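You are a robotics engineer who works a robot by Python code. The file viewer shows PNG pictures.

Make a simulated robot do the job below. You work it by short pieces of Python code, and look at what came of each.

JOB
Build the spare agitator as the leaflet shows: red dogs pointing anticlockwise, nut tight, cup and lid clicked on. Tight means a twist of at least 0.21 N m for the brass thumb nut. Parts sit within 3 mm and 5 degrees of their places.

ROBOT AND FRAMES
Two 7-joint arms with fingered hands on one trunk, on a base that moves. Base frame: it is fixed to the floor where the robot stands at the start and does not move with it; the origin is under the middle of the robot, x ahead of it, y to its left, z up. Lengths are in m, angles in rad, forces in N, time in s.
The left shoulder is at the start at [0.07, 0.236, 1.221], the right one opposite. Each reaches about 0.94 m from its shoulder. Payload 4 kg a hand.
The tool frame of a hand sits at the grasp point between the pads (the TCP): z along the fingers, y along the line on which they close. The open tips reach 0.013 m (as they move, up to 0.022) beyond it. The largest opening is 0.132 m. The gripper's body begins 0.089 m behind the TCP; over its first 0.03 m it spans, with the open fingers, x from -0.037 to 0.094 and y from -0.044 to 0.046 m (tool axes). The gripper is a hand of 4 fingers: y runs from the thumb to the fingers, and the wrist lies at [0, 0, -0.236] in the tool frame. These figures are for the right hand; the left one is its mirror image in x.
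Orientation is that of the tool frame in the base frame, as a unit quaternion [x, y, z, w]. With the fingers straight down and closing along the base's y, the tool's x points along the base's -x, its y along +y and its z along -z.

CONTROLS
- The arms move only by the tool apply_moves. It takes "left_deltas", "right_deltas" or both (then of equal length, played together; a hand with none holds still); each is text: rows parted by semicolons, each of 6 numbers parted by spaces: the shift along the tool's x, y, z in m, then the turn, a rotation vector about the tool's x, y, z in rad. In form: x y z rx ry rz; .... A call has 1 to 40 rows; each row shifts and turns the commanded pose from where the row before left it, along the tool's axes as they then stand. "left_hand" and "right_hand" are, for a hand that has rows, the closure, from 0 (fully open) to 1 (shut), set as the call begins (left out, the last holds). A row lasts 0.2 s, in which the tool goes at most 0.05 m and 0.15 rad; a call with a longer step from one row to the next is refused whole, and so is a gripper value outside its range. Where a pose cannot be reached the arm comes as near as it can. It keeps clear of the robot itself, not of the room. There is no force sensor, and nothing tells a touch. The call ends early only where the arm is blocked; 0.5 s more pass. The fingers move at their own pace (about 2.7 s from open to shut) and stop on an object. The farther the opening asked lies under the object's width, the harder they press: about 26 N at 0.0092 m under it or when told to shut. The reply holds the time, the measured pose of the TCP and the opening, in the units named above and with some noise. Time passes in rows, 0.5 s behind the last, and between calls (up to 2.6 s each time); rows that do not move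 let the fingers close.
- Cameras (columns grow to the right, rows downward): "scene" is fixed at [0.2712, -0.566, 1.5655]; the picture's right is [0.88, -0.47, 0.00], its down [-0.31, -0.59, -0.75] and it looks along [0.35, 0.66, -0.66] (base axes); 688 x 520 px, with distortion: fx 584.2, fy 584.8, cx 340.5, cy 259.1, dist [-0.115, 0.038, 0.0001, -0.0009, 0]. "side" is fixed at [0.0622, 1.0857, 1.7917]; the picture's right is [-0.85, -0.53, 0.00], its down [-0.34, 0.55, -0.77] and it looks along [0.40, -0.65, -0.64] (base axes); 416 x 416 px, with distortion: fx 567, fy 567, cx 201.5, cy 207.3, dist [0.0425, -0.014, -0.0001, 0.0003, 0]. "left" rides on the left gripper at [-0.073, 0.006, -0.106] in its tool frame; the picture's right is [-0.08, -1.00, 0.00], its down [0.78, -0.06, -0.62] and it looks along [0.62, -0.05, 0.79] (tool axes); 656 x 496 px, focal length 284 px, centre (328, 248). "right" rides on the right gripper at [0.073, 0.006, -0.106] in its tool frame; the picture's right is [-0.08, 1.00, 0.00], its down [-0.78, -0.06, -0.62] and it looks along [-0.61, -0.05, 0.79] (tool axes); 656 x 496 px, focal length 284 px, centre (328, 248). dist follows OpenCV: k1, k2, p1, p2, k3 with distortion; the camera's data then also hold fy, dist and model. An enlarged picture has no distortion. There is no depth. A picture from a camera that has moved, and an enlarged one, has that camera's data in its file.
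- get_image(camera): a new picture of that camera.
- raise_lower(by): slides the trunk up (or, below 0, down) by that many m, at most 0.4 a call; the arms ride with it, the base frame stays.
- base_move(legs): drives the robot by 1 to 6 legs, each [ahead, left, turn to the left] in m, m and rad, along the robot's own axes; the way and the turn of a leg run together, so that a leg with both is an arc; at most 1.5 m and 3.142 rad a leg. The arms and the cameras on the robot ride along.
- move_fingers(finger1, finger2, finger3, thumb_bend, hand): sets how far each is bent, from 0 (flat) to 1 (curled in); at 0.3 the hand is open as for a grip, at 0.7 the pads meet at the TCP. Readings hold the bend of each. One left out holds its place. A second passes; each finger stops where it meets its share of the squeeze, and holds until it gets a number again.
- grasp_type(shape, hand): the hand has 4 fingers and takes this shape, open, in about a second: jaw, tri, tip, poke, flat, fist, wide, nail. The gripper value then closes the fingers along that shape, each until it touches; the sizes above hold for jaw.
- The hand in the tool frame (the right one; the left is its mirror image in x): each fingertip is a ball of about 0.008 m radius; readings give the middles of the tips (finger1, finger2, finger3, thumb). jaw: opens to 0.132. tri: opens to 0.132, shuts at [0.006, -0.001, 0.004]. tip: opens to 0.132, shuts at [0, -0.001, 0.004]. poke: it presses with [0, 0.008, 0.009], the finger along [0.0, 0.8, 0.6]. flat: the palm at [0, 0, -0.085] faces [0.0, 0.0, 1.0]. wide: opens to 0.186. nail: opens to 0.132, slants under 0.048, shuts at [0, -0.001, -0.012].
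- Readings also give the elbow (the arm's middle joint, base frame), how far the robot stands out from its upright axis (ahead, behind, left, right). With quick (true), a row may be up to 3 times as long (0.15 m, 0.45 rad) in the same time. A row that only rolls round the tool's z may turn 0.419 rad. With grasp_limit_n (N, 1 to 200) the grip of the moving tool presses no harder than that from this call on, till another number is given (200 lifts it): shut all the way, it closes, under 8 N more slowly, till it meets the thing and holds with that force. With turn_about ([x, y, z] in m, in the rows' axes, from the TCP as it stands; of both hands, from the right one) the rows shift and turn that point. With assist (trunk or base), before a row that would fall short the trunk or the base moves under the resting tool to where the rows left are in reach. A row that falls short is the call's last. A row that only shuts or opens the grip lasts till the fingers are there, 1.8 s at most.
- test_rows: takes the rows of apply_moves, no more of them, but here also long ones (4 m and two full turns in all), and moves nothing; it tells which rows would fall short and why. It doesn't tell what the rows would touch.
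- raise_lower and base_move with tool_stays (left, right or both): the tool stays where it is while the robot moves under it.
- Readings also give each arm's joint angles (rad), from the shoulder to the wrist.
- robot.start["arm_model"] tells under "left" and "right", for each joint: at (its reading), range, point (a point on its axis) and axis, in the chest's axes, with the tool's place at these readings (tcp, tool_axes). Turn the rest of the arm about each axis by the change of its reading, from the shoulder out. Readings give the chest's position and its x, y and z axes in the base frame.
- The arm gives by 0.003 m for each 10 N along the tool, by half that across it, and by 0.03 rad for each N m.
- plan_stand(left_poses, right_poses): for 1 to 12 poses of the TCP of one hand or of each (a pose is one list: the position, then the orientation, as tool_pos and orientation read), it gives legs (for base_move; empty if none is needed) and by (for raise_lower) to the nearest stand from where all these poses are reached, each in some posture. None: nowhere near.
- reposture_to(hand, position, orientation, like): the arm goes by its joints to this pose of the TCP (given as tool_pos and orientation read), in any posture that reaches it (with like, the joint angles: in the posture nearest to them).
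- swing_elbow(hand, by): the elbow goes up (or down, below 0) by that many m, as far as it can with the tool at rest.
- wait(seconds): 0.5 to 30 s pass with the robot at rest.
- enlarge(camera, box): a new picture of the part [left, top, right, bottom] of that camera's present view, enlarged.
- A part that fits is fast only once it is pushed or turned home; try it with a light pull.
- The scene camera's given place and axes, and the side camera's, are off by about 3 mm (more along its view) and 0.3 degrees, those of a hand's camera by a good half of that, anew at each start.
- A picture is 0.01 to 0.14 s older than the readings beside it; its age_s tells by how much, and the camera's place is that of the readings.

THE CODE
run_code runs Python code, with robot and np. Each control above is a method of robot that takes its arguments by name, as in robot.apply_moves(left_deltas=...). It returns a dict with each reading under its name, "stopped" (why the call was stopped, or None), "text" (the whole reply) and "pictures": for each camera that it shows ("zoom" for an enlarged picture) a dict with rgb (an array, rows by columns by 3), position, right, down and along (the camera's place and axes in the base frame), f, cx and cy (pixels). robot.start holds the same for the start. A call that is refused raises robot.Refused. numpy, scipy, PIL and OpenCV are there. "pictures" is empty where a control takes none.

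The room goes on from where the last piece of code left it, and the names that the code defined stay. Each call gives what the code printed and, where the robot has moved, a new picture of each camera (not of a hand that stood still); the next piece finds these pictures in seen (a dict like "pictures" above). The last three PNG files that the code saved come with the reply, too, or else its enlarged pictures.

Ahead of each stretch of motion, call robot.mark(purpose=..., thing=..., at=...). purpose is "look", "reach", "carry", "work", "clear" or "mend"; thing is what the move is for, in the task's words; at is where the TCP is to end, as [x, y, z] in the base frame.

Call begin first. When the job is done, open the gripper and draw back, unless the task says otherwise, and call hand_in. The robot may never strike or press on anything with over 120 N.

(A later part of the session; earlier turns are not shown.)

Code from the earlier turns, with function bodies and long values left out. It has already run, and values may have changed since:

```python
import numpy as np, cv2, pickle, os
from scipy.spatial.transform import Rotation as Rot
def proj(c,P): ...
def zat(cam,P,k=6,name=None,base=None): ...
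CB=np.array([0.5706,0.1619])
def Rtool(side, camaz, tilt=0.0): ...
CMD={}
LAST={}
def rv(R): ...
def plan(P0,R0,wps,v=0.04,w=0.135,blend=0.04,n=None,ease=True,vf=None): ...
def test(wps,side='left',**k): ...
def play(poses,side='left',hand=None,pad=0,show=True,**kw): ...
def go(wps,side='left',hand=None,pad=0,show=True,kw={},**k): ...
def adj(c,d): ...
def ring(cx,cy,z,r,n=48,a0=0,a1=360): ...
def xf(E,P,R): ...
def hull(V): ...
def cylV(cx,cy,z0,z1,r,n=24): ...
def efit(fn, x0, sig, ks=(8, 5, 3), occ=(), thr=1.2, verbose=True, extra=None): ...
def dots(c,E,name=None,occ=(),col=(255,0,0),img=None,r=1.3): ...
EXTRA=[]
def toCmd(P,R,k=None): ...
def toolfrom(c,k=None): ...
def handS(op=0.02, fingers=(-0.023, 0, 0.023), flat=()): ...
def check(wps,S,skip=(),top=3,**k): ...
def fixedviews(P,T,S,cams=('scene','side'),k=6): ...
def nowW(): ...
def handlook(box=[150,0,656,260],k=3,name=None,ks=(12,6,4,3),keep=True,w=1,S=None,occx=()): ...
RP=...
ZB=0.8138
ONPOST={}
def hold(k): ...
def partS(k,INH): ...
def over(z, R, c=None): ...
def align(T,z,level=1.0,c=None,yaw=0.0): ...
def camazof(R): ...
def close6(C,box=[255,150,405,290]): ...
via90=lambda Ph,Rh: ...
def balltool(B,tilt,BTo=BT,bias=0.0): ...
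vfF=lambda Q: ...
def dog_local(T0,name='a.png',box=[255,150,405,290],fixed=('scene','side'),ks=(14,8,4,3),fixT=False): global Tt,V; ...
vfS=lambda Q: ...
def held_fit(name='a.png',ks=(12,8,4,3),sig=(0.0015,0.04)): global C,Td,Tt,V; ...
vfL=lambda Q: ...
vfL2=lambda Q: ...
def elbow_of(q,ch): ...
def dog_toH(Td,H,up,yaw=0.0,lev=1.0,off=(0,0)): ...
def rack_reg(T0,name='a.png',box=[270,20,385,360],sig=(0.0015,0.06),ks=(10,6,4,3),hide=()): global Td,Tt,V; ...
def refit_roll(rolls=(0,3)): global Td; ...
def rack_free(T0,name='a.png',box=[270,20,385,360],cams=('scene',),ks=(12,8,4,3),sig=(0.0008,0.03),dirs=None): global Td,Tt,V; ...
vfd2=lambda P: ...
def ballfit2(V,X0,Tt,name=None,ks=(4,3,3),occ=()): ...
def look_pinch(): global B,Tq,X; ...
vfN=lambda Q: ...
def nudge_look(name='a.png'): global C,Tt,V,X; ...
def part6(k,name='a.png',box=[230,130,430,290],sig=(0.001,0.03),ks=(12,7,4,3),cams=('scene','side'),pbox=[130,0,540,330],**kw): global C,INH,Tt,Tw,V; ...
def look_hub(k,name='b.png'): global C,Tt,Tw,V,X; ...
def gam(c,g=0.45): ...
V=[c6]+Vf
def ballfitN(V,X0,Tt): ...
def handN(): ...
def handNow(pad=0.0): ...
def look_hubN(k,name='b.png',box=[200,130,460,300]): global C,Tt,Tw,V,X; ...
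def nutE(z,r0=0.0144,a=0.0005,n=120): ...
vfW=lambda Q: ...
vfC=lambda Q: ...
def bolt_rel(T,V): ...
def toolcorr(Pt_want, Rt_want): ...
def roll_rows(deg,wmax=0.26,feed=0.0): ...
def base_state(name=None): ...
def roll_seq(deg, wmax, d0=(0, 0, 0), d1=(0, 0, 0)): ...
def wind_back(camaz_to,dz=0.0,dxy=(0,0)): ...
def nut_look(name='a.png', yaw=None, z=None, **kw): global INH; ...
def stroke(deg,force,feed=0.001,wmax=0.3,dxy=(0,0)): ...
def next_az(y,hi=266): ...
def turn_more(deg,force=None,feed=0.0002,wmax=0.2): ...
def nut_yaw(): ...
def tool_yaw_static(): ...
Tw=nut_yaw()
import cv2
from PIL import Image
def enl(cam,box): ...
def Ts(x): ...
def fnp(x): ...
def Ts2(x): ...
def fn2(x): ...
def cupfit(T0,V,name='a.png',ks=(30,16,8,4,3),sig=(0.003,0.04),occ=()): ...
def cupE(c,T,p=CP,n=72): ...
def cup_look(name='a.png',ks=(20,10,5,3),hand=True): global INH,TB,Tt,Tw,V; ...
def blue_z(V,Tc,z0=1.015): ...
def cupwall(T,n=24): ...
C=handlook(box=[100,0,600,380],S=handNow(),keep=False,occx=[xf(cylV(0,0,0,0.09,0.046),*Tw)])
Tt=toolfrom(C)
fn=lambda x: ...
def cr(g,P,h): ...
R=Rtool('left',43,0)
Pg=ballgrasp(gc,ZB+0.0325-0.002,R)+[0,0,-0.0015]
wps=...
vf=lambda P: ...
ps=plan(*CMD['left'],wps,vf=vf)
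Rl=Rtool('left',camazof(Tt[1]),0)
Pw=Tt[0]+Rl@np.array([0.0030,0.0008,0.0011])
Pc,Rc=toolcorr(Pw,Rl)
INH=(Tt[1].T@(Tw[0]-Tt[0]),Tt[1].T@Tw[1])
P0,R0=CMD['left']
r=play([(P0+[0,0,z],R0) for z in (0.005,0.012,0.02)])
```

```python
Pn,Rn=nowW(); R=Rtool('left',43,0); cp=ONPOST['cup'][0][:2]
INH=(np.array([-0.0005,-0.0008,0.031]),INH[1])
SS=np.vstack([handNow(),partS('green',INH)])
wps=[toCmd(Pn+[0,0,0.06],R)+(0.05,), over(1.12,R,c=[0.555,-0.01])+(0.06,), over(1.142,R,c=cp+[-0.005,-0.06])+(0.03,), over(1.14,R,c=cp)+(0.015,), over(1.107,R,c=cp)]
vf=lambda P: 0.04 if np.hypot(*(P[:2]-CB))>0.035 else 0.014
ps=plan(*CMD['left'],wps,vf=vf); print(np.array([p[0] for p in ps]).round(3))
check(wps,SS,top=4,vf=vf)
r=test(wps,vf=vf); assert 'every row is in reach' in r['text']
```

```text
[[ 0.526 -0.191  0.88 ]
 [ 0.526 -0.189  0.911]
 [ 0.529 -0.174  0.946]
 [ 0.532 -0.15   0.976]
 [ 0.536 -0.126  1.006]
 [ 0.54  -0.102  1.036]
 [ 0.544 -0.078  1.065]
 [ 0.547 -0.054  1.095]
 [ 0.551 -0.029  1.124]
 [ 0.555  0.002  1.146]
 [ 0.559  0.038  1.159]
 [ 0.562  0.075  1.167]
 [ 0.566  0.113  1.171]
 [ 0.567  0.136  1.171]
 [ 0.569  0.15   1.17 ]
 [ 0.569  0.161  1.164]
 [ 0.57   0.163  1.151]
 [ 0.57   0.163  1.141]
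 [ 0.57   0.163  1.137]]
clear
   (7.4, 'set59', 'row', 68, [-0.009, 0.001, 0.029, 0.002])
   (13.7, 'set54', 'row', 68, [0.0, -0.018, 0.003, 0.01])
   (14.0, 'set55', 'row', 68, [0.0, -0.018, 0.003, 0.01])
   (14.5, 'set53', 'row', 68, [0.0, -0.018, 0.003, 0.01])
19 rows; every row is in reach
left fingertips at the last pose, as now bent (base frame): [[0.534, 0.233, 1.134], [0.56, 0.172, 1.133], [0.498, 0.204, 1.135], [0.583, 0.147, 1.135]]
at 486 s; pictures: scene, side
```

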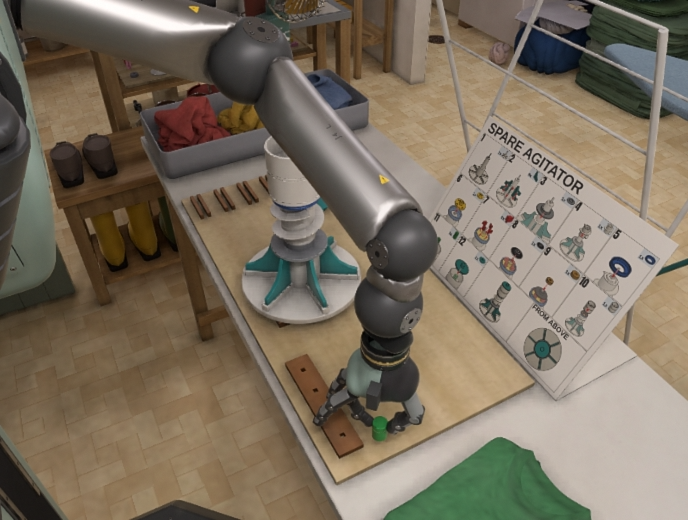

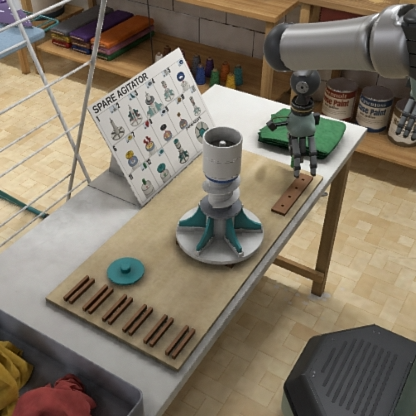

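```python
robot.mark(purpose='carry',thing='green cap',at=[float(v) for v in wps[-1][0]])
r=go(wps,vf=vf,pad=1); print(r['left_fingertips'])
GP=dict(r=0.0106,h=0.0325,g=0.0225)
def greenE(c,T,p=GP):
    cam=np.array(c['position']); lc=T[1].T@(cam-T[0]); az=np.degrees(np.arctan2(lc[1],lc[0])); d=np.hypot(*lc[:2]); h=np.degrees(np.arccos(min(0.999,p['r']/d)))
    E=[ring(0,0,p['h']-0.0007,p['r'],24,az+h+5,az+355-h), ring(0,0,0.0007,p['r'],24,az-h+5,az+h-5)]
    for s in (-1,1):
        a=np.radians(az+s*h); z=np.linspace(0.002,0.024,16); E.append(np.c_[np.full(16,p['r']*np.cos(a)),np.full(16,p['r']*np.sin(a)),z,np.zeros((16,2)),np.ones(16)])
    return xf(np.vstack(E),*T)
def green_look(name='a.png',ks=(24,12,6,4,3),T0=None,fitr=False):
    global C,Tt,V,Tw,INH
    Tn=nowW(); Tc=ONPOST['cup']; held=T0 is None
    if held: T0=(Tn[0]+Tn[1]@INH[0],Tn[1]@INH[1])
    C=handlook(box=[100,0,600,380],S=handNow(),keep=False,occx=[xf(cylV(0,0,0,0.0325,0.012),*T0)]); Tt=toolfrom(C)
    c6=close6(C,[212,80,448,322]); c6['mask']=None
    occ=[hull(v) for v in cupwall(Tc)]
    Vf=fixedviews(T0[0]+[0,0,0.005],Tt,handNow())
    og=[hull(xf(cylV(0,0,0,0.0325,0.0115),*T0))]
    x=efit(lambda x:[(adj(c6,x),cupE(c6,Tc))],np.zeros(6),[0.001]*3+[0.002]*3,(20,10,5,3),og); c6=adj(c6,x); Tt=toolfrom(c6); V=[c6]+Vf
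    if held: T0=(Tt[0]+Tt[1]@INH[0],Tt[1]@INH[1])
    o=T0[0]+T0[1][:,2]*0.029
    def TT(x):
        Q=Rot.from_rotvec(np.r_[x[3:5],0]).as_matrix(); return (o+x[:3]+Q@(T0[0]-o),Q@T0[1])
    PP=lambda x:dict(GP,r=GP['r']+x[5],h=GP['h']+x[6])
    fn=lambda x:[(c,greenE(c,TT(x),PP(x))) for c in V]
    x=efit(fn,np.zeros(7),[0.0015]*3+[0.04]*2+[0.0005 if fitr else 1e-6]*2,ks,occ); Tw=TT(x)
    if fitr: GP.update(PP(x)); print(GP)
    if held: INH=(Tt[1].T@(Tw[0]-Tt[0]),Tt[1].T@Tw[1]); print('in hand',(INH[0]*1000).round(1))
    print('foot rel pin mm',((Tw[0][:2]-Tc[0][:2])*1000).round(2),'foot z rel cup',round(Tw[0][2]-Tc[0][2],4),'lean',np.degrees(Tw[1][:2,2]).round(2))
    ims=[]
    for c,E in fn(x):
        a=np.array(dots(c,E,None,occ,col=(255,0,0),r=2.0 if c is c6 else 0.7)); u=proj(c,np.atleast_2d(Tw[0]+[0,0,0.005]))[0].astype(int); hh=450 if c is c6 else (200 if c['rgb'].shape[1]>500 else 150)
        a=np.pad(a,((hh,hh),(hh,hh),(0,0)))[u[1]:u[1]+2*hh,u[0]:u[0]+2*hh]; ims.append(cv2.resize(a,(640,640),interpolation=cv2.INTER_AREA if c is c6 else cv2.INTER_CUBIC))
    Image.fromarray(np.hstack(ims)).save(name)
green_look(fitr=True)
```

```text
t 490.3 stopped None pos [0.5694 0.1612 1.1387] err mm [-0.2 -1.4  1.6] mrad [8. 2. 5.] grip 0.0183 q [ 2.05  0.73 -2.11  2.09 -1.22  0.2  -1.09] chest [0.1114, -0.0513, 1.4277]
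[[-0.0229, 0.0776, 0.0044], [-0.0001, 0.0152, 0.0048], [0.0231, 0.0787, 0.0027], [0.0, -0.0179, 0.0029]]
edge fit: [(608, 0.56)]
pnp corr [-0.4838  0.6748 -0.9016] [-0.3972 -1.9315  2.0873] sd [0.09 0.09 0.13 0.33 0.31 0.55]
tool in W [0.5692 0.1622 1.1383] off cmd mm [-0.3 -0.6  0.3] mrad [ 5.4 -0.6  5.4]
edge fit: [(124, 0.6)]
edge fit: [(64, 0.16), (55, 0.48), (7, 0.41)]
{'r': np.float64(0.010891917963112637), 'h': np.float64(0.032900456775468385), 'g': 0.0225}
in hand [-0.8 -1.3 31.4]
foot rel pin mm [ 0.3  -0.38] foot z rel cup 0.0812 lean [-0.45  1.21]
at 490 s; pictures: scene, left, side, a.png
```

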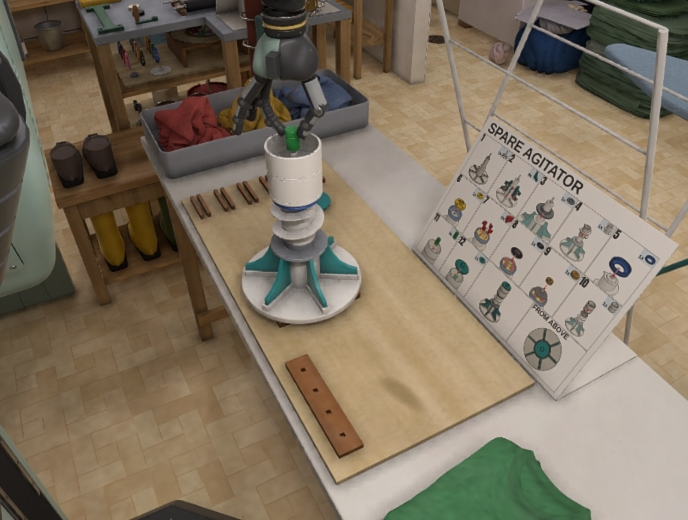

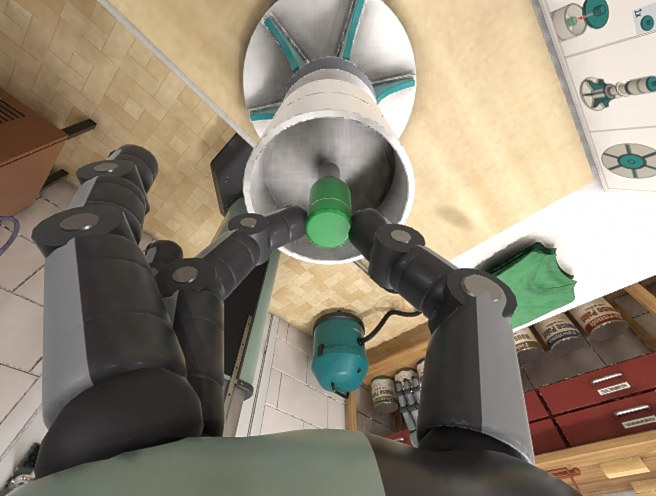

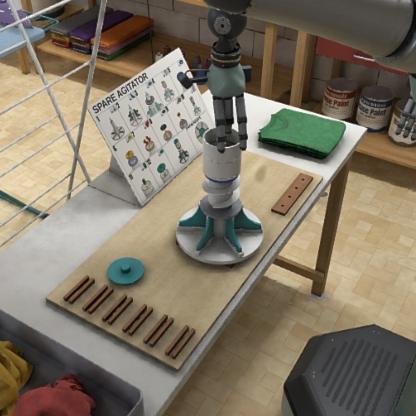

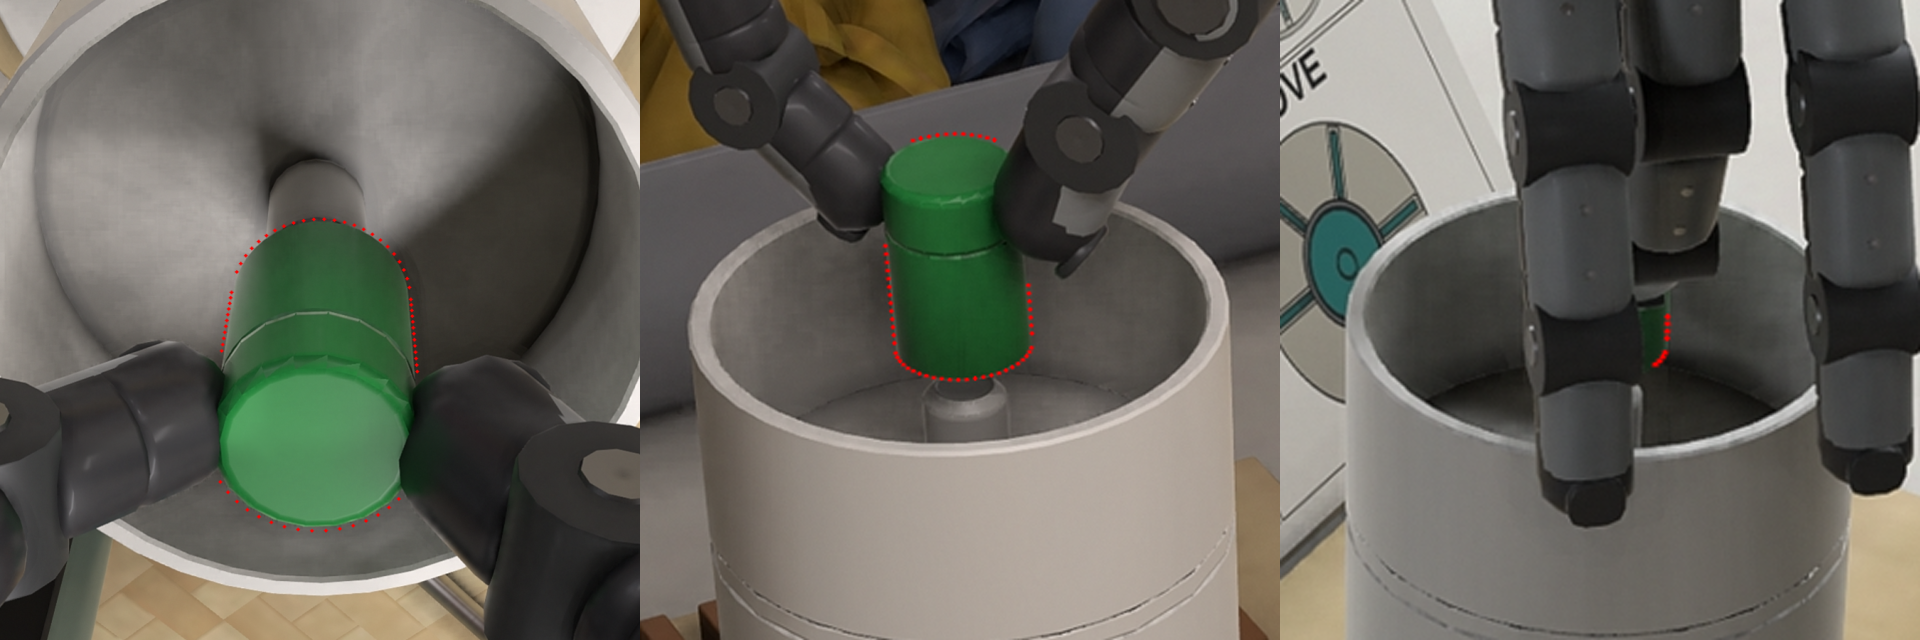

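```python
GP.update(r=0.0108,h=0.0326)
zc=ONPOST['cup'][0][2]
Pc,Rc=align(Tw,zc+0.057,level=0.7,c=cp); P0,R0=CMD['left']; print((Pc-P0)*1000,rv(Rc@R0.T)*1000)
poses=[(np.r_[P0[:2]+(Pc-P0)[:2]*a,P0[2]+(Pc-P0)[2]*b],Rot.from_rotvec(a*rv(Rc@R0.T)).as_matrix()@R0) for a,b in [(1,0.15),(1,0.3),(1,0.46),(1,0.66),(1,0.86),(1,1)]]
robot.mark(purpose='carry',thing='green cap',at=[float(v) for v in Pc])
r=play(poses,pad=1); print(r['left_fingertips'])
green_look()
```

```text
[ -0.1264  -0.0837 -24.1817] [14.7698  5.5079  0.    ]
t 491.8 stopped None pos [0.5696 0.1626 1.1142] err mm [0.1 0.1 1.3] mrad [5. 1. 5.] grip 0.018 q [ 2.    0.7  -2.13  2.07 -1.2   0.16 -1.09] chest [0.1113, -0.0512, 1.4277]
[[-0.0229, 0.0776, 0.0044], [-0.0001, 0.0152, 0.0048], [0.0231, 0.0787, 0.0027], [0.0, -0.0179, 0.0029]]
edge fit: [(594, 0.62)]
pnp corr [-0.1662 -1.0051 -0.3179] [-0.1429 -2.1719  1.6923] sd [0.08 0.09 0.1  0.34 0.3  0.53]
tool in W [0.5696 0.1616 1.1144] off cmd mm [ 0.3 -1.   0.6] mrad [ 3.2 -1.6  5. ]
edge fit: [(130, 0.51)]
edge fit: [(64, 0.3), (23, 0.53), (3, 0.32)]
in hand [-1.2 -1.1 31. ]
foot rel pin mm [ 0.68 -0.16] foot z rel cup 0.0577 lean [-0.71 -0.61]
at 492 s; pictures: scene, left, side, a.png
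```

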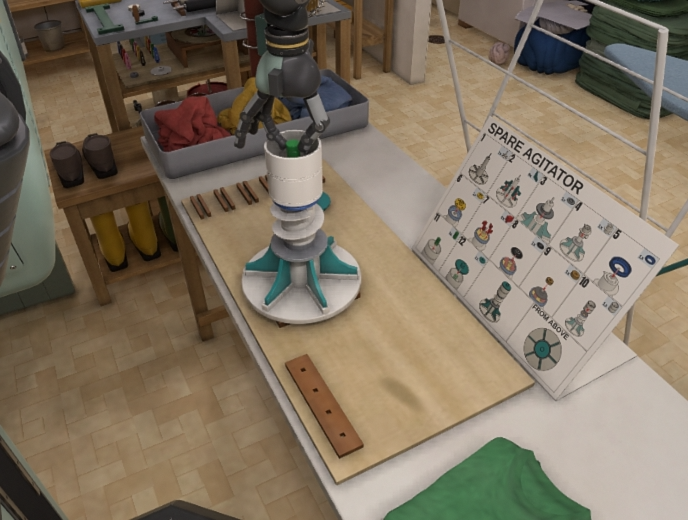

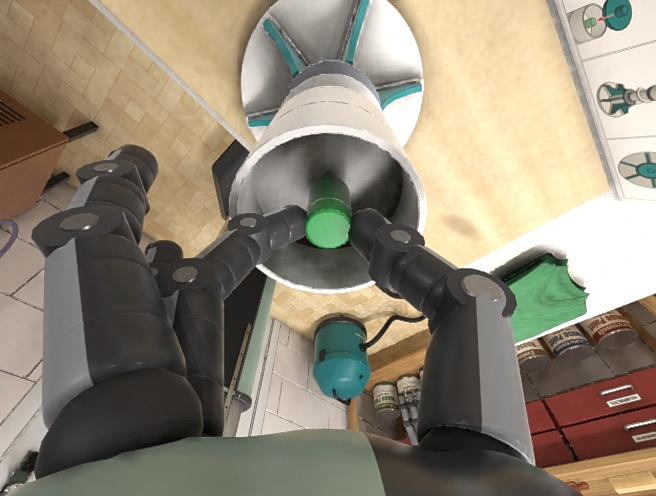

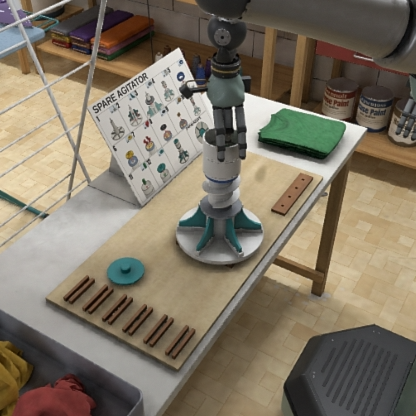

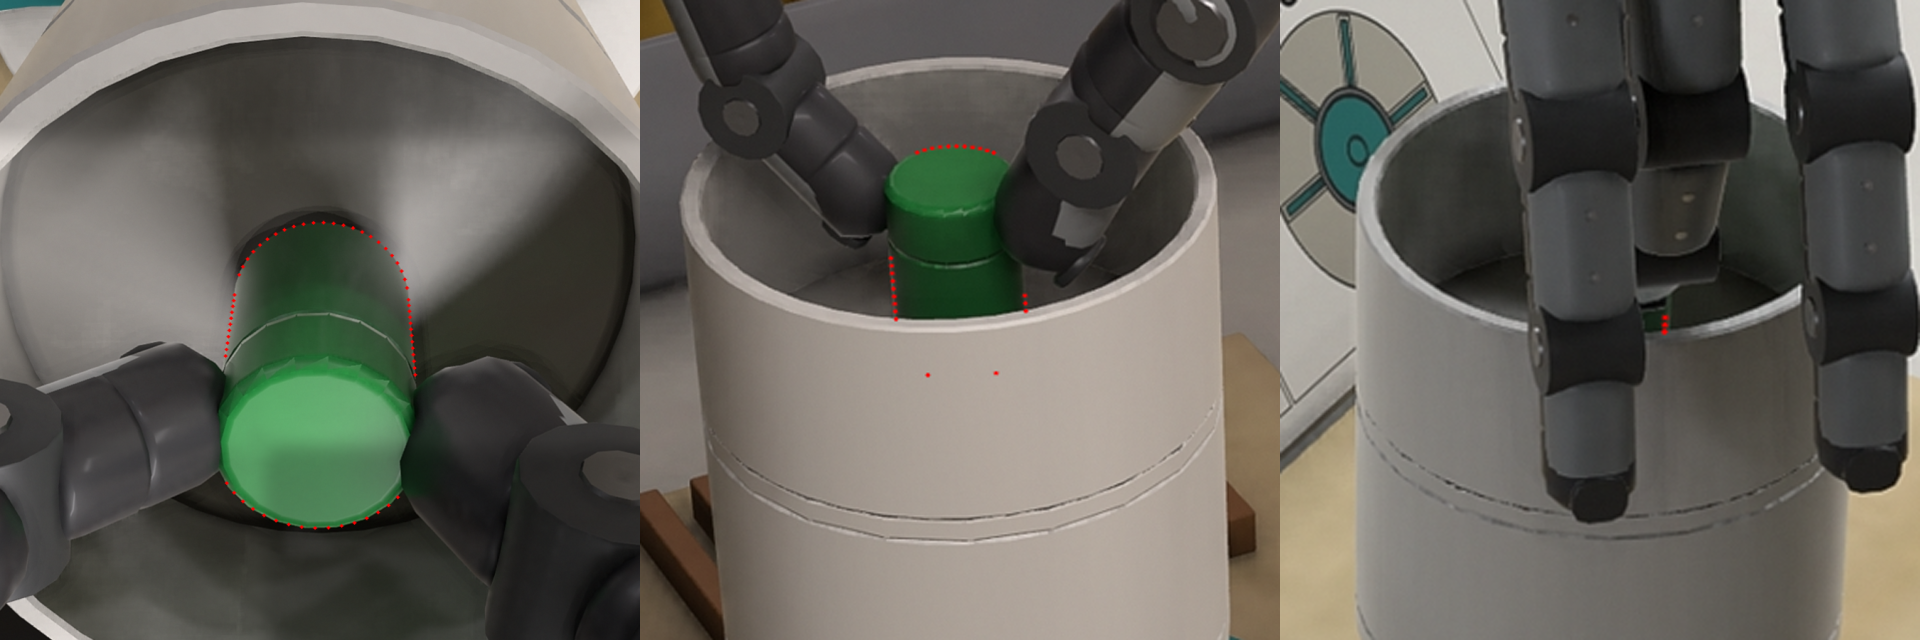

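```python
P0,R0=CMD['left']; f0=Tw[0][2]-zc; zc0=P0[2]-f0
poses=[(P0+[0,0,-z],R0) for z in (0.003,0.006,0.0078)]
robot.mark(purpose='work',thing='green cap',at=[float(v) for v in poses[-1][0]])
r=play(poses,pad=2); print(r['left_fingertips'])
green_look(); print('commanded',CMD['left'][0][2]-zc0)
```

```text
t 492.9 stopped None pos [0.5707 0.1612 1.1091] err mm [ 1.2 -1.3  4. ] mrad [5. 1. 5.] grip 0.0184 q [ 1.98  0.7  -2.13  2.06 -1.19  0.14 -1.09] chest [0.111, -0.0514, 1.4277]
[[-0.0229, 0.0776, 0.0044], [-0.0001, 0.0152, 0.0048], [0.0231, 0.0787, 0.0027], [-0.0003, -0.0176, 0.0029]]
edge fit: [(589, 0.57)]
pnp corr [-0.6702  0.366  -0.4873] [-0.1652 -3.05    1.9603] sd [0.08 0.09 0.1  0.33 0.3  0.52]
tool in W [0.5701 0.1619 1.1086] off cmd mm [ 0.7 -0.8  2.5] mrad [ 3.1 -2.5  5.3]
edge fit: [(131, 0.49)]
edge fit: [(63, 0.34), (17, 0.26), (0, None)]
in hand [-0.8 -0.9 30.5]
foot rel pin mm [ 0.78 -0.05] foot z rel cup 0.0524 lean [-0.03 -0.05]
commanded 0.04985281428996946
at 493 s; pictures: scene, left, side, a.png
```

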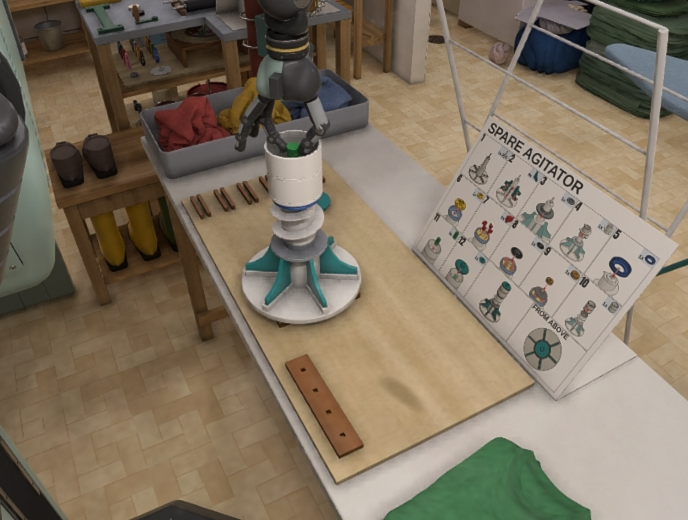

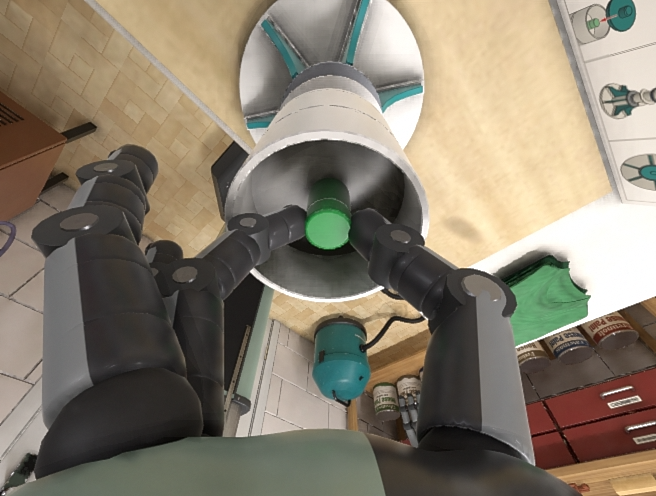

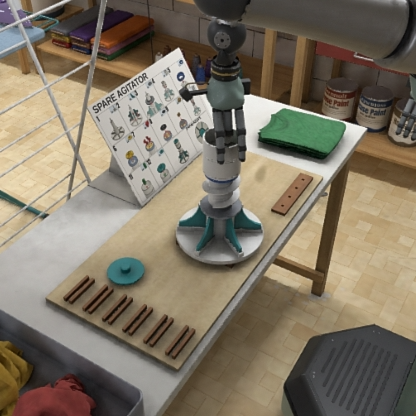

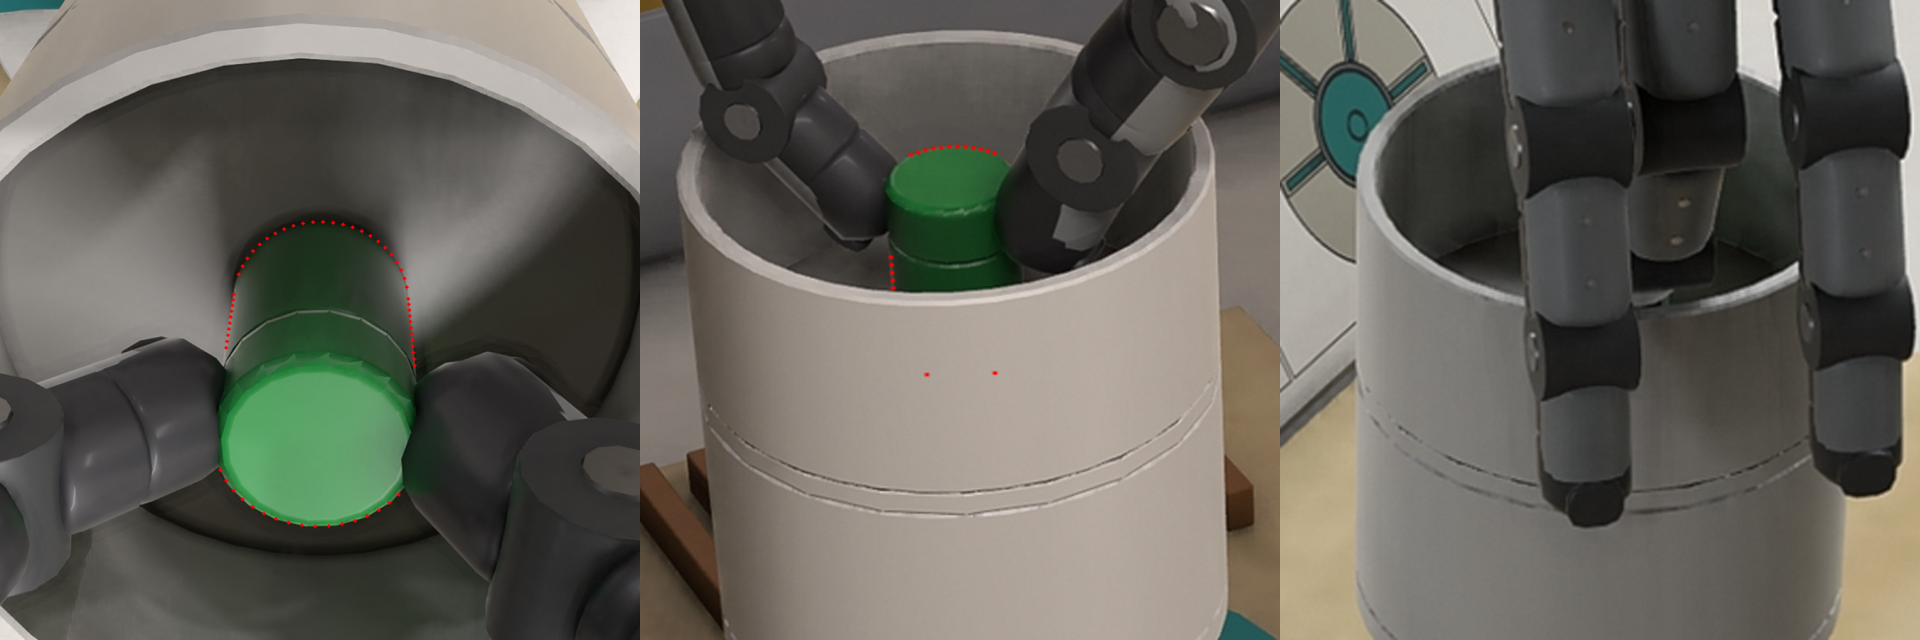

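```python
c6=V[0]; Tc=ONPOST['cup']
d=np.array(c6['position'][:2])-Tc[0][:2]; az=np.degrees(np.arctan2(d[1],d[0]))
from scipy.ndimage import map_coordinates
gray=c6['rgb'].astype(float).mean(2)
def prof(T,r,zs,a0,a1):
    out=[]
    for z in zs:
        u=proj(c6,xf(ring(0,0,z,r,60,a0,a1),*T)[:,:3]); out.append(map_coordinates(gray,[u[:,1],u[:,0]],order=1).mean())
    return np.array(out)
zs=np.arange(0.019,0.026,0.0002); p=prof(Tw,0.0106,zs,az-40,az+40); print('groove',dict(zip((zs*1000).round(1),p.round(0))))
zs=np.arange(0.046,0.057,0.0004); p=prof(Tc,0.0403,zs,az+155,az+205); print('floor',dict(zip((zs*1000).round(1),p.round(0))))
```

```text
groove {np.float64(19.0): np.float64(43.0), np.float64(19.2): np.float64(44.0), np.float64(19.4): np.float64(44.0), np.float64(19.6): np.float64(44.0), np.float64(19.8): np.float64(44.0), np.float64(20.0): np.float64(44.0), np.float64(20.2): np.float64(44.0), np.float64(20.4): np.float64(44.0), np.float64(20.6): np.float64(45.0), np.float64(20.8): np.float64(45.0), np.float64(21.0): np.float64(45.0), np.float64(21.2): np.float64(46.0), np.float64(21.4): np.float64(46.0), np.float64(21.6): np.float64(45.0), np.float64(21.8): np.float64(44.0), np.float64(22.0): np.float64(43.0), np.float64(22.2): np.float64(43.0), np.float64(22.4): np.float64(54.0), np.float64(22.6): np.float64(82.0), np.float64(22.8): np.float64(96.0), np.float64(23.0): np.float64(86.0), np.float64(23.2): np.float64(64.0), np.float64(23.4): np.float64(51.0), np.float64(23.6): np.float64(49.0), np.float64(23.8): np.float64(50.0), np.float64(24.0): np.float64(50.0), np.float64(24.2): np.float64(50.0), np.float64(24.4): np.float64(50.0), np.float64(24.6): np.float64(51.0), np.float64(24.8): np.float64(51.0), np.float64(25.0): np.float64(51.0), np.float64(25.2): np.float64(51.0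), np.float64(25.4): np.float64(51.0), np.float64(25.6): np.float64(51.0), np.float64(25.8): np.float64(51.0)}
floor {np.float64(46.0): np.float64(39.0), np.float64(46.4): np.float64(38.0), np.float64(46.8): np.float64(38.0), np.float64(47.2): np.float64(39.0), np.float64(47.6): np.float64(39.0), np.float64(48.0): np.float64(39.0), np.float64(48.4): np.float64(40.0), np.float64(48.8): np.float64(38.0), np.float64(49.2): np.float64(36.0), np.float64(49.6): np.float64(33.0), np.float64(50.0): np.float64(30.0), np.float64(50.4): np.float64(26.0), np.float64(50.8): np.float64(23.0), np.float64(51.2): np.float64(20.0), np.float64(51.6): np.float64(17.0), np.float64(52.0): np.float64(14.0), np.float64(52.4): np.float64(22.0), np.float64(52.8): np.float64(32.0), np.float64(53.2): np.float64(36.0), np.float64(53.6): np.float64(40.0), np.float64(54.0): np.float64(43.0), np.float64(54.4): np.float64(46.0), np.float64(54.8): np.float64(49.0), np.float64(55.2): np.float64(50.0), np.float64(55.6): np.float64(50.0), np.float64(56.0): np.float64(51.0), np.float64(56.4): np.float64(51.0), np.float64(56.8): np.float64(51.0)}
at 493 s; pictures: none, as the robot has not moved
```

```python
Tg=Tw; P0,R0=CMD['left']
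poses=[(P0+[0,0,z],R0) for z in (0.003,0.006,0.012,0.024,0.040)]
robot.mark(purpose='clear',thing='green cap',at=[float(v) for v in poses[-1][0]])
r=play(poses,hand=1-0.028/0.132,grasp_limit_n=200); print(r['left_fingertips'])
green_look(T0=Tg,ks=(16,8,4,3))
```

```text
t 494.4 stopped None pos [0.5701 0.1616 1.1468] err mm [ 0.6 -0.9  1.7] mrad [3. 0. 5.] grip 0.028 q [ 2.06  0.71 -2.11  2.08 -1.23  0.22 -1.08] chest [0.1134, -0.0511, 1.4292]
[[-0.0232, 0.094, -0.0061], [-0.0006, 0.0214, 0.0052], [0.0233, 0.0935, -0.0047], [-0.0005, -0.0251, 0.0034]]
edge fit: [(625, 0.58)]
pnp corr [-1.0802  0.5261 -0.739 ] [ 0.0637 -3.1932  1.6059] sd [0.1  0.1  0.14 0.34 0.32 0.56]
tool in W [0.5692 0.1624 1.1465] off cmd mm [-0.2 -0.3  0.4] mrad [ 2.1 -3.2  4.9]
edge fit: [(127, 0.51)]
edge fit: [(80, 0.39), (42, 0.47), (10, 0.69)]
foot rel pin mm [-0.04  0.66] foot z rel cup 0.0523 lean [-0.21 -0.18]
at 494 s; pictures: scene, left, side, a.png
```

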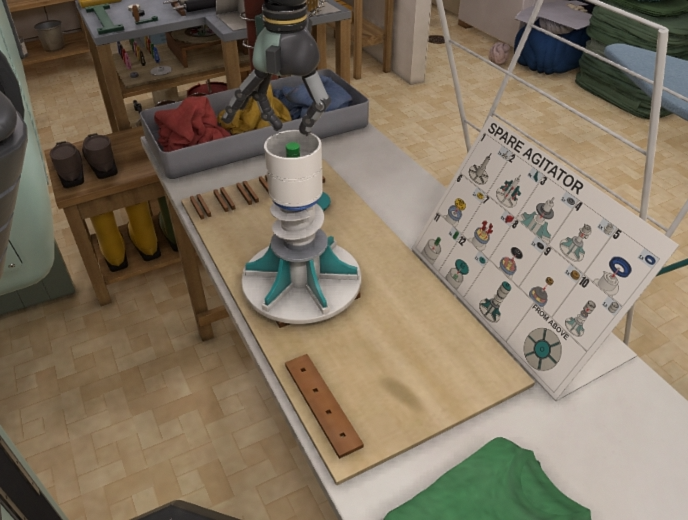

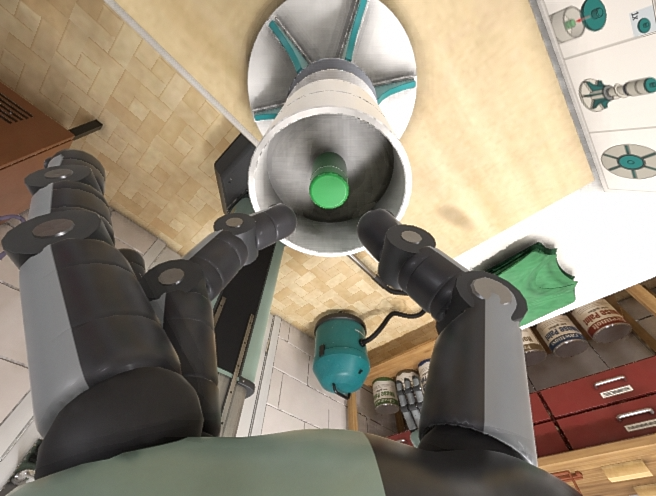

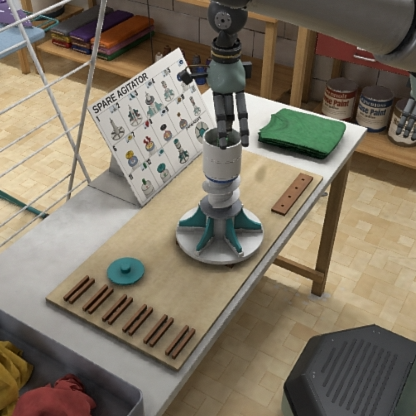

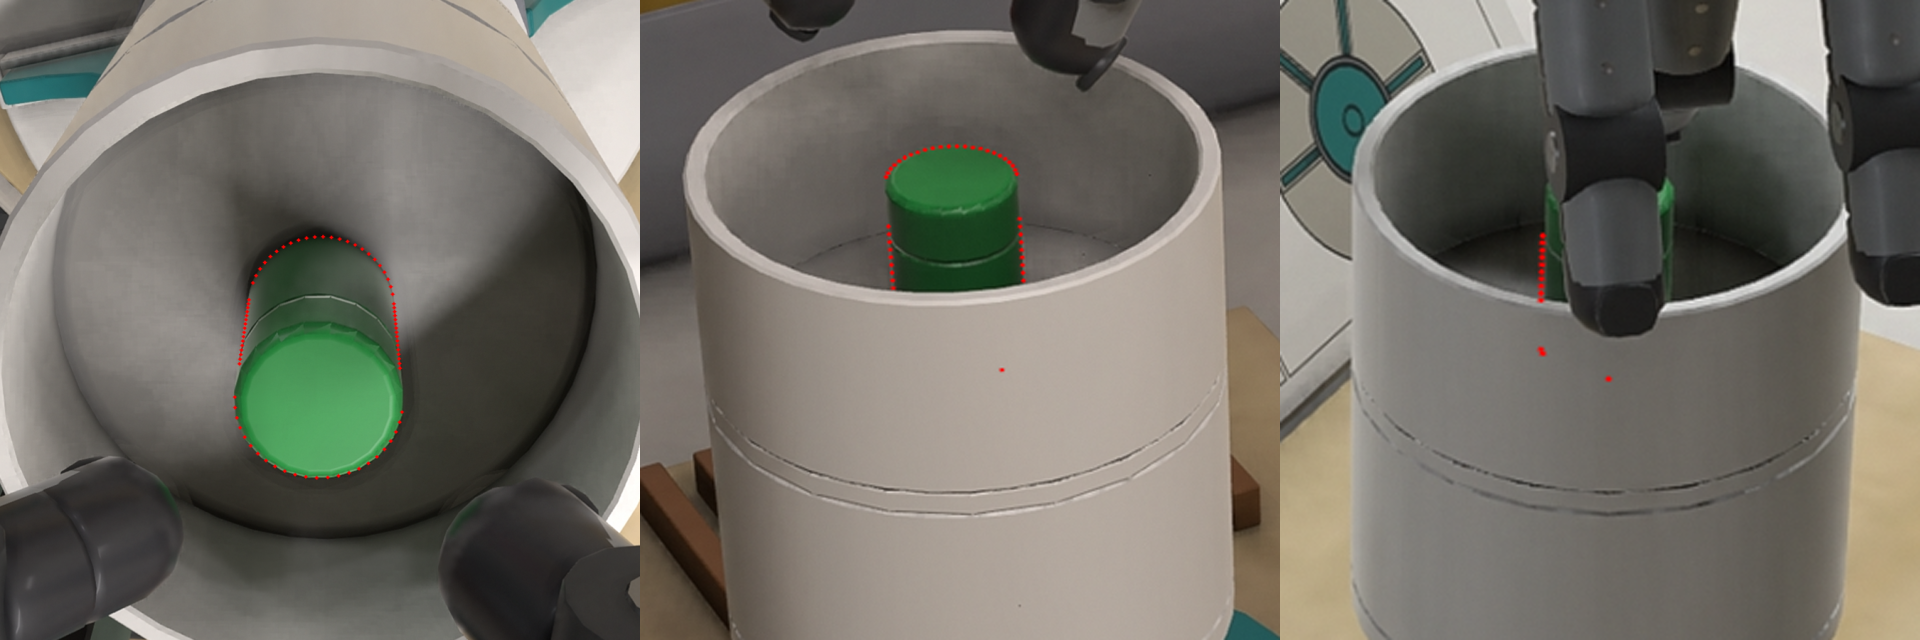

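```python
ONPOST['green']=Tw; EXTRA.append(xf(cylV(0,0,0,0.0326,0.011),*Tw))
lc=np.array(RP['lid']['c']); Pq=np.r_[lc,ZB+0.01]
g=zat('side',Pq,6); a=cr(g,Pq,140)
Image.fromarray(cv2.resize(a,(900,900),interpolation=cv2.INTER_CUBIC)).save('a.png')
Pn,Rn=nowW(); R=Rtool('left',85,0)
Pg=np.r_[lc,ZB+0.0245+0.002]
wps=[toCmd(np.array([0.645,0.29,1.135]),Rtool('left',62,0))+(0.06,), toCmd(np.r_[lc,0.92],R)+(0.05,), toCmd(Pg,R)]
vf=lambda P: 0.04 if P[2]>0.89 else 0.018
ps=plan(*CMD['left'],wps,vf=vf); print(np.array([p[0] for p in ps]).round(3))
check(wps,handS(0.044,fingers=(0,),flat=(-0.023,0.023)),top=4,vf=vf,skip=('lid',))
r=test(wps,vf=vf)
```

```text
[[0.577 0.175 1.144]
 [0.593 0.202 1.142]
 [0.613 0.235 1.139]
 [0.632 0.268 1.131]
 [0.648 0.296 1.11 ]
 [0.659 0.315 1.078]
 [0.667 0.33  1.043]
 [0.675 0.345 1.008]
 [0.683 0.36  0.973]
 [0.691 0.374 0.938]
 [0.696 0.383 0.9  ]
 [0.696 0.384 0.874]
 [0.697 0.384 0.857]
 [0.697 0.384 0.844]
 [0.697 0.384 0.839]]
clear
   (13.5, 'table', 'row', 57, [0.0, -0.031, 0.004, 0.01])
   (14.2, 'set34', 'row', 7, [0.0, -0.031, 0.004, 0.01])
   (14.2, 'set35', 'row', 7, [0.0, -0.031, 0.004, 0.01])
   (14.2, 'set36', 'row', 7, [0.0, -0.031, 0.004, 0.01])
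15 rows; every row is in reach
left fingertips at the last pose, as now bent (base frame): [[0.603, 0.415, 0.848], [0.674, 0.386, 0.836], [0.6, 0.369, 0.846], [0.719, 0.383, 0.838]]
at 494 s; pictures: scene, side, a.png
```

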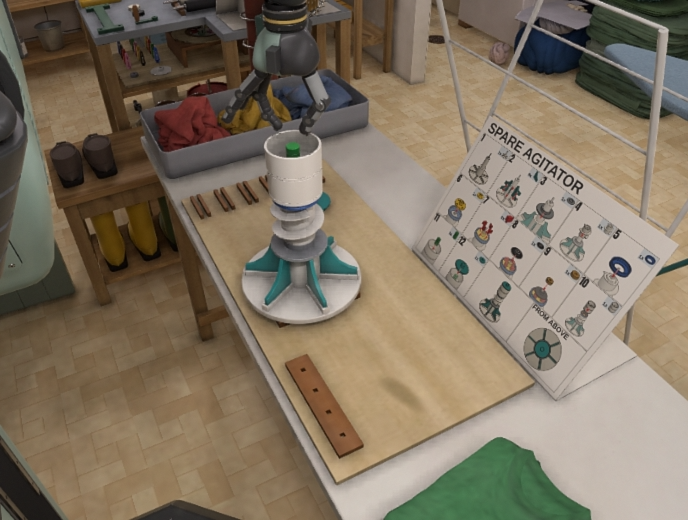

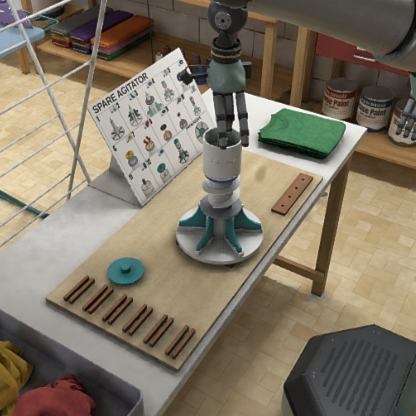

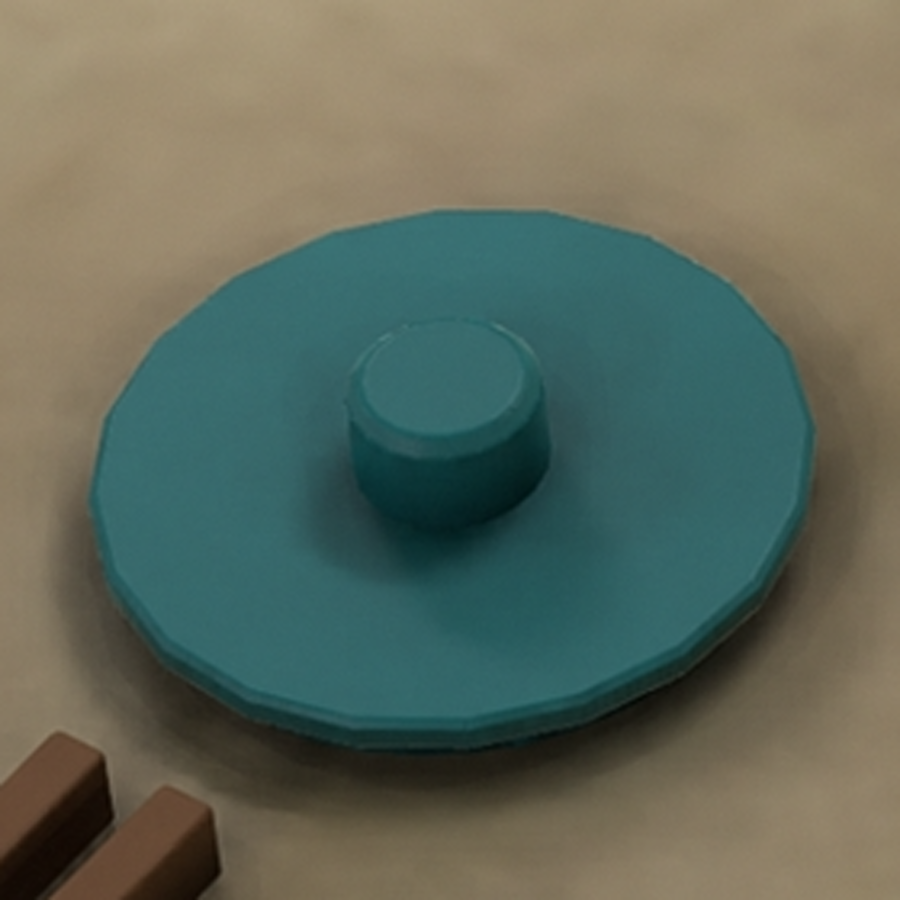

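```python
RP['lid']['rings']=[(0.0094,0.0428),(0.024,0.0097)]; RP['lid']['cyl']=[(0.005,0.0095,0.0432),(0.0095,0.022,0.0119)]
wps[0]=toCmd(np.array([0.645,0.29,1.148]),Rtool('left',62,0))+(0.06,)
wps[-1]=toCmd(Pg+[0,0,0.001],R)
r=test(wps,vf=vf); assert 'every row is in reach' in r['text']
robot.mark(purpose='reach',thing='lid',at=[float(v) for v in Pg])
r=go(wps,vf=vf,hand=1-0.042/0.132,pad=1); print(r['left_fingertips'])
look_hub('lid')
```

```text
15 rows; every row is in reach
left fingertips at the last pose, as now bent (base frame): [[0.603, 0.415, 0.849], [0.674, 0.386, 0.837], [0.6, 0.369, 0.847], [0.719, 0.383, 0.839]]
t 497.8 stopped None pos [0.6949 0.3858 0.8426] err mm [-1.6  1.7  2.1] mrad [4. 2. 0.] grip 0.042 q [ 1.29  0.61 -2.18  0.82 -0.82  0.3  -1.25] chest [0.1136, -0.0499, 1.4293]
[[-0.0228, 0.103, -0.0135], [0.0004, 0.0287, 0.0059], [0.0227, 0.1025, -0.0124], [-0.0001, -0.0305, 0.0022]]
edge fit: [(122, 0.95)]
pnp corr [-0.1732  0.124  -0.038 ] [0.4004 0.4252 4.0803] sd [0.25 0.2  0.21 1.69 1.7  0.89]
tool in W [0.6952 0.3857 0.8429] off cmd mm [-1.2  1.5  1.6] mrad [3.5 1.9 4.1]
edge fit: [(15, 0.45), (65, 0.74)]
edge fit: [(104, 1.03)]
edge fit: [(21, 0.67), (6, 0.17), (34, 0.51)]
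balls [[0.6658 0.3884 0.8387]
 [0.7251 0.3834 0.841 ]] tool frame [[ -0.   29.6   4.2]
 [  0.  -30.    1.7]]
part [0.6963 0.3845 0.8136] balls rel part (x,y,up) [[ -1.4  30.8  24.9]
 [ -1.4 -28.8  27.2]] by tool [[ -1.6  31.   25.4]
 [ -1.5 -28.2  26.9]]
at 498 s; pictures: scene, left, side, b.png
```

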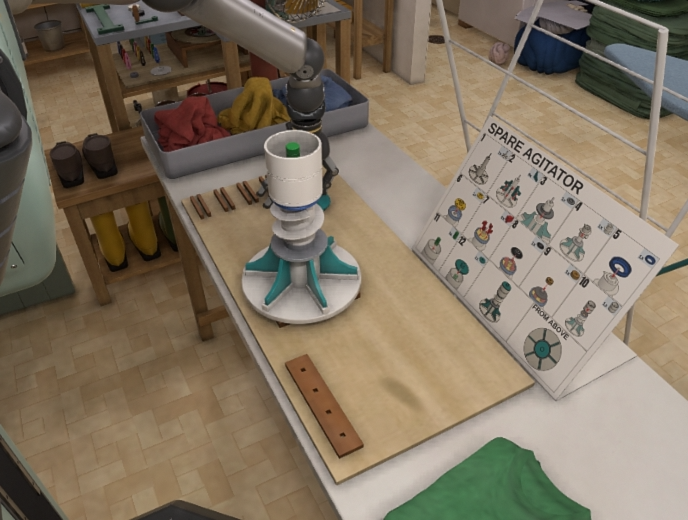

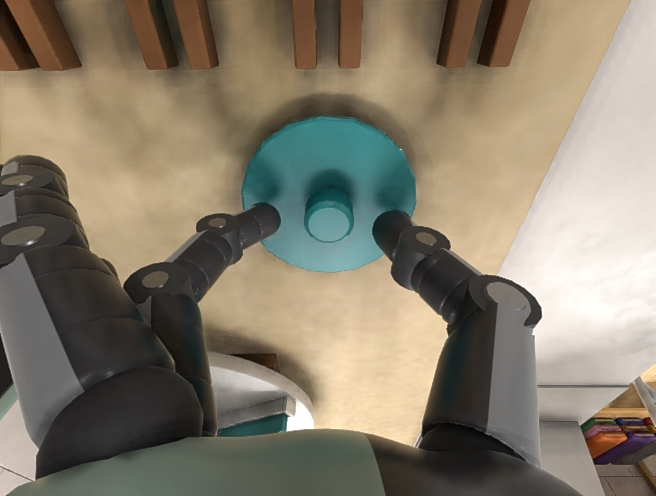

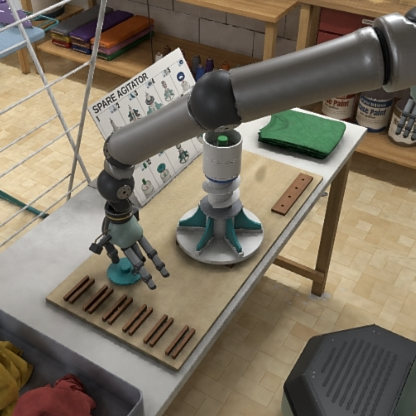

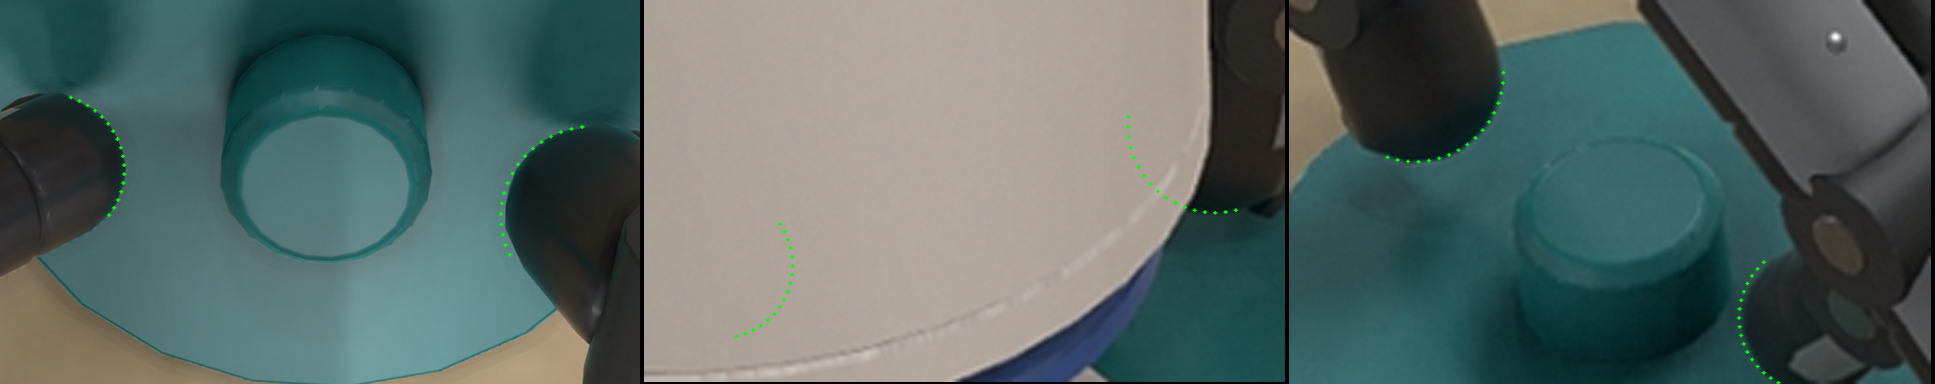

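```python
LP=dict(R=0.0428,zp=0.0095,rk=0.0119,zc=0.022,rt=0.0097,zt=0.024,zu=0.0055)
def lidE(c,T,p=None,under=True):
    p=p or LP
    cam=np.array(c['position']); lc=T[1].T@(cam-T[0]); az=np.degrees(np.arctan2(lc[1],lc[0])); d=np.hypot(*lc[:2]); h=np.degrees(np.arccos(min(0.999,p['rk']/d))); H=np.degrees(np.arccos(min(0.999,p['R']/d)))
    E=[ring(0,0,p['zp']-0.0005,p['R'],60,az+H+5,az+355-H), ring(0,0,p['zu'],p['R'],50,az-H+5,az+H-5), ring(0,0,p['zt'],p['rt'],30), ring(0,0,p['zp'],p['rk'],16,az-h+10,az+h-10), ring(0,0,p['zc'],p['rk'],16,az-h+10,az+h-10)]
    for s in (-1,1):
        a=np.radians(az+s*h); z=np.linspace(p['zp']+0.001,p['zc']-0.001,8); E.append(np.c_[np.full(8,p['rk']*np.cos(a)),np.full(8,p['rk']*np.sin(a)),z,np.zeros((8,2)),np.ones(8)])
    return xf(np.vstack(E),*T)
c6=close6(C,[230,100,430,290]); c6['mask']=None
Vs=[c6]+fixedviews(Tw[0]+[0,0,0.01],Tt,handNow(),('side',))
ks_=list(LP)
def un(x): return (Tw[0]+np.r_[x[:2],0],np.eye(3)),{k:LP[k]+x[2+i] for i,k in enumerate(ks_)}
def fn(x):
    T,p=un(x); c=dict(adj(c6,np.r_[x[9:12],0,0,0])); return [(c,lidE(c,T,p)),(Vs[1],lidE(Vs[1],T,p))]
ok=[hull(xf(cylV(0,0,0.0095,0.0235,0.011),*Tw))]
x=efit(fn,np.zeros(12),[0.001]*2+[0.001]*7+[0.0007]*3,(16,9,5,3),ok); T_,p_=un(x); print(T_[0],{k:round(v*1000,2) for k,v in p_.items()},x[9:]*1000,(efit.sd*1000).round(2))
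ims=[np.array(dots(c,E,None,ok,col=(255,0,0),r=2.0 if c['rgb'].shape[0]>600 else 0.6)) for c,E in fn(x)]
Image.fromarray(np.hstack([cv2.resize(i,(int(i.shape[1]*850/i.shape[0]),850),interpolation=cv2.INTER_AREA if i.shape[0]>850 else cv2.INTER_CUBIC) for i in ims])).save('a.png')
```

```text
edge fit: [(150, 0.67), (123, 0.4)]
[0.6961 0.3845 0.8136] {'R': np.float64(43.61), 'zp': np.float64(9.0), 'rk': np.float64(11.99), 'zc': np.float64(22.3), 'rt': np.float64(9.35), 'zt': np.float64(23.28), 'zu': np.float64(5.82)} [ 0.1226  0.4778 -0.0246] [0.26 0.32 0.19 0.42 0.05 0.4  0.05 0.38 0.42 0.26 0.28 0.43]
at 498 s; pictures: none, as the robot has not moved
```

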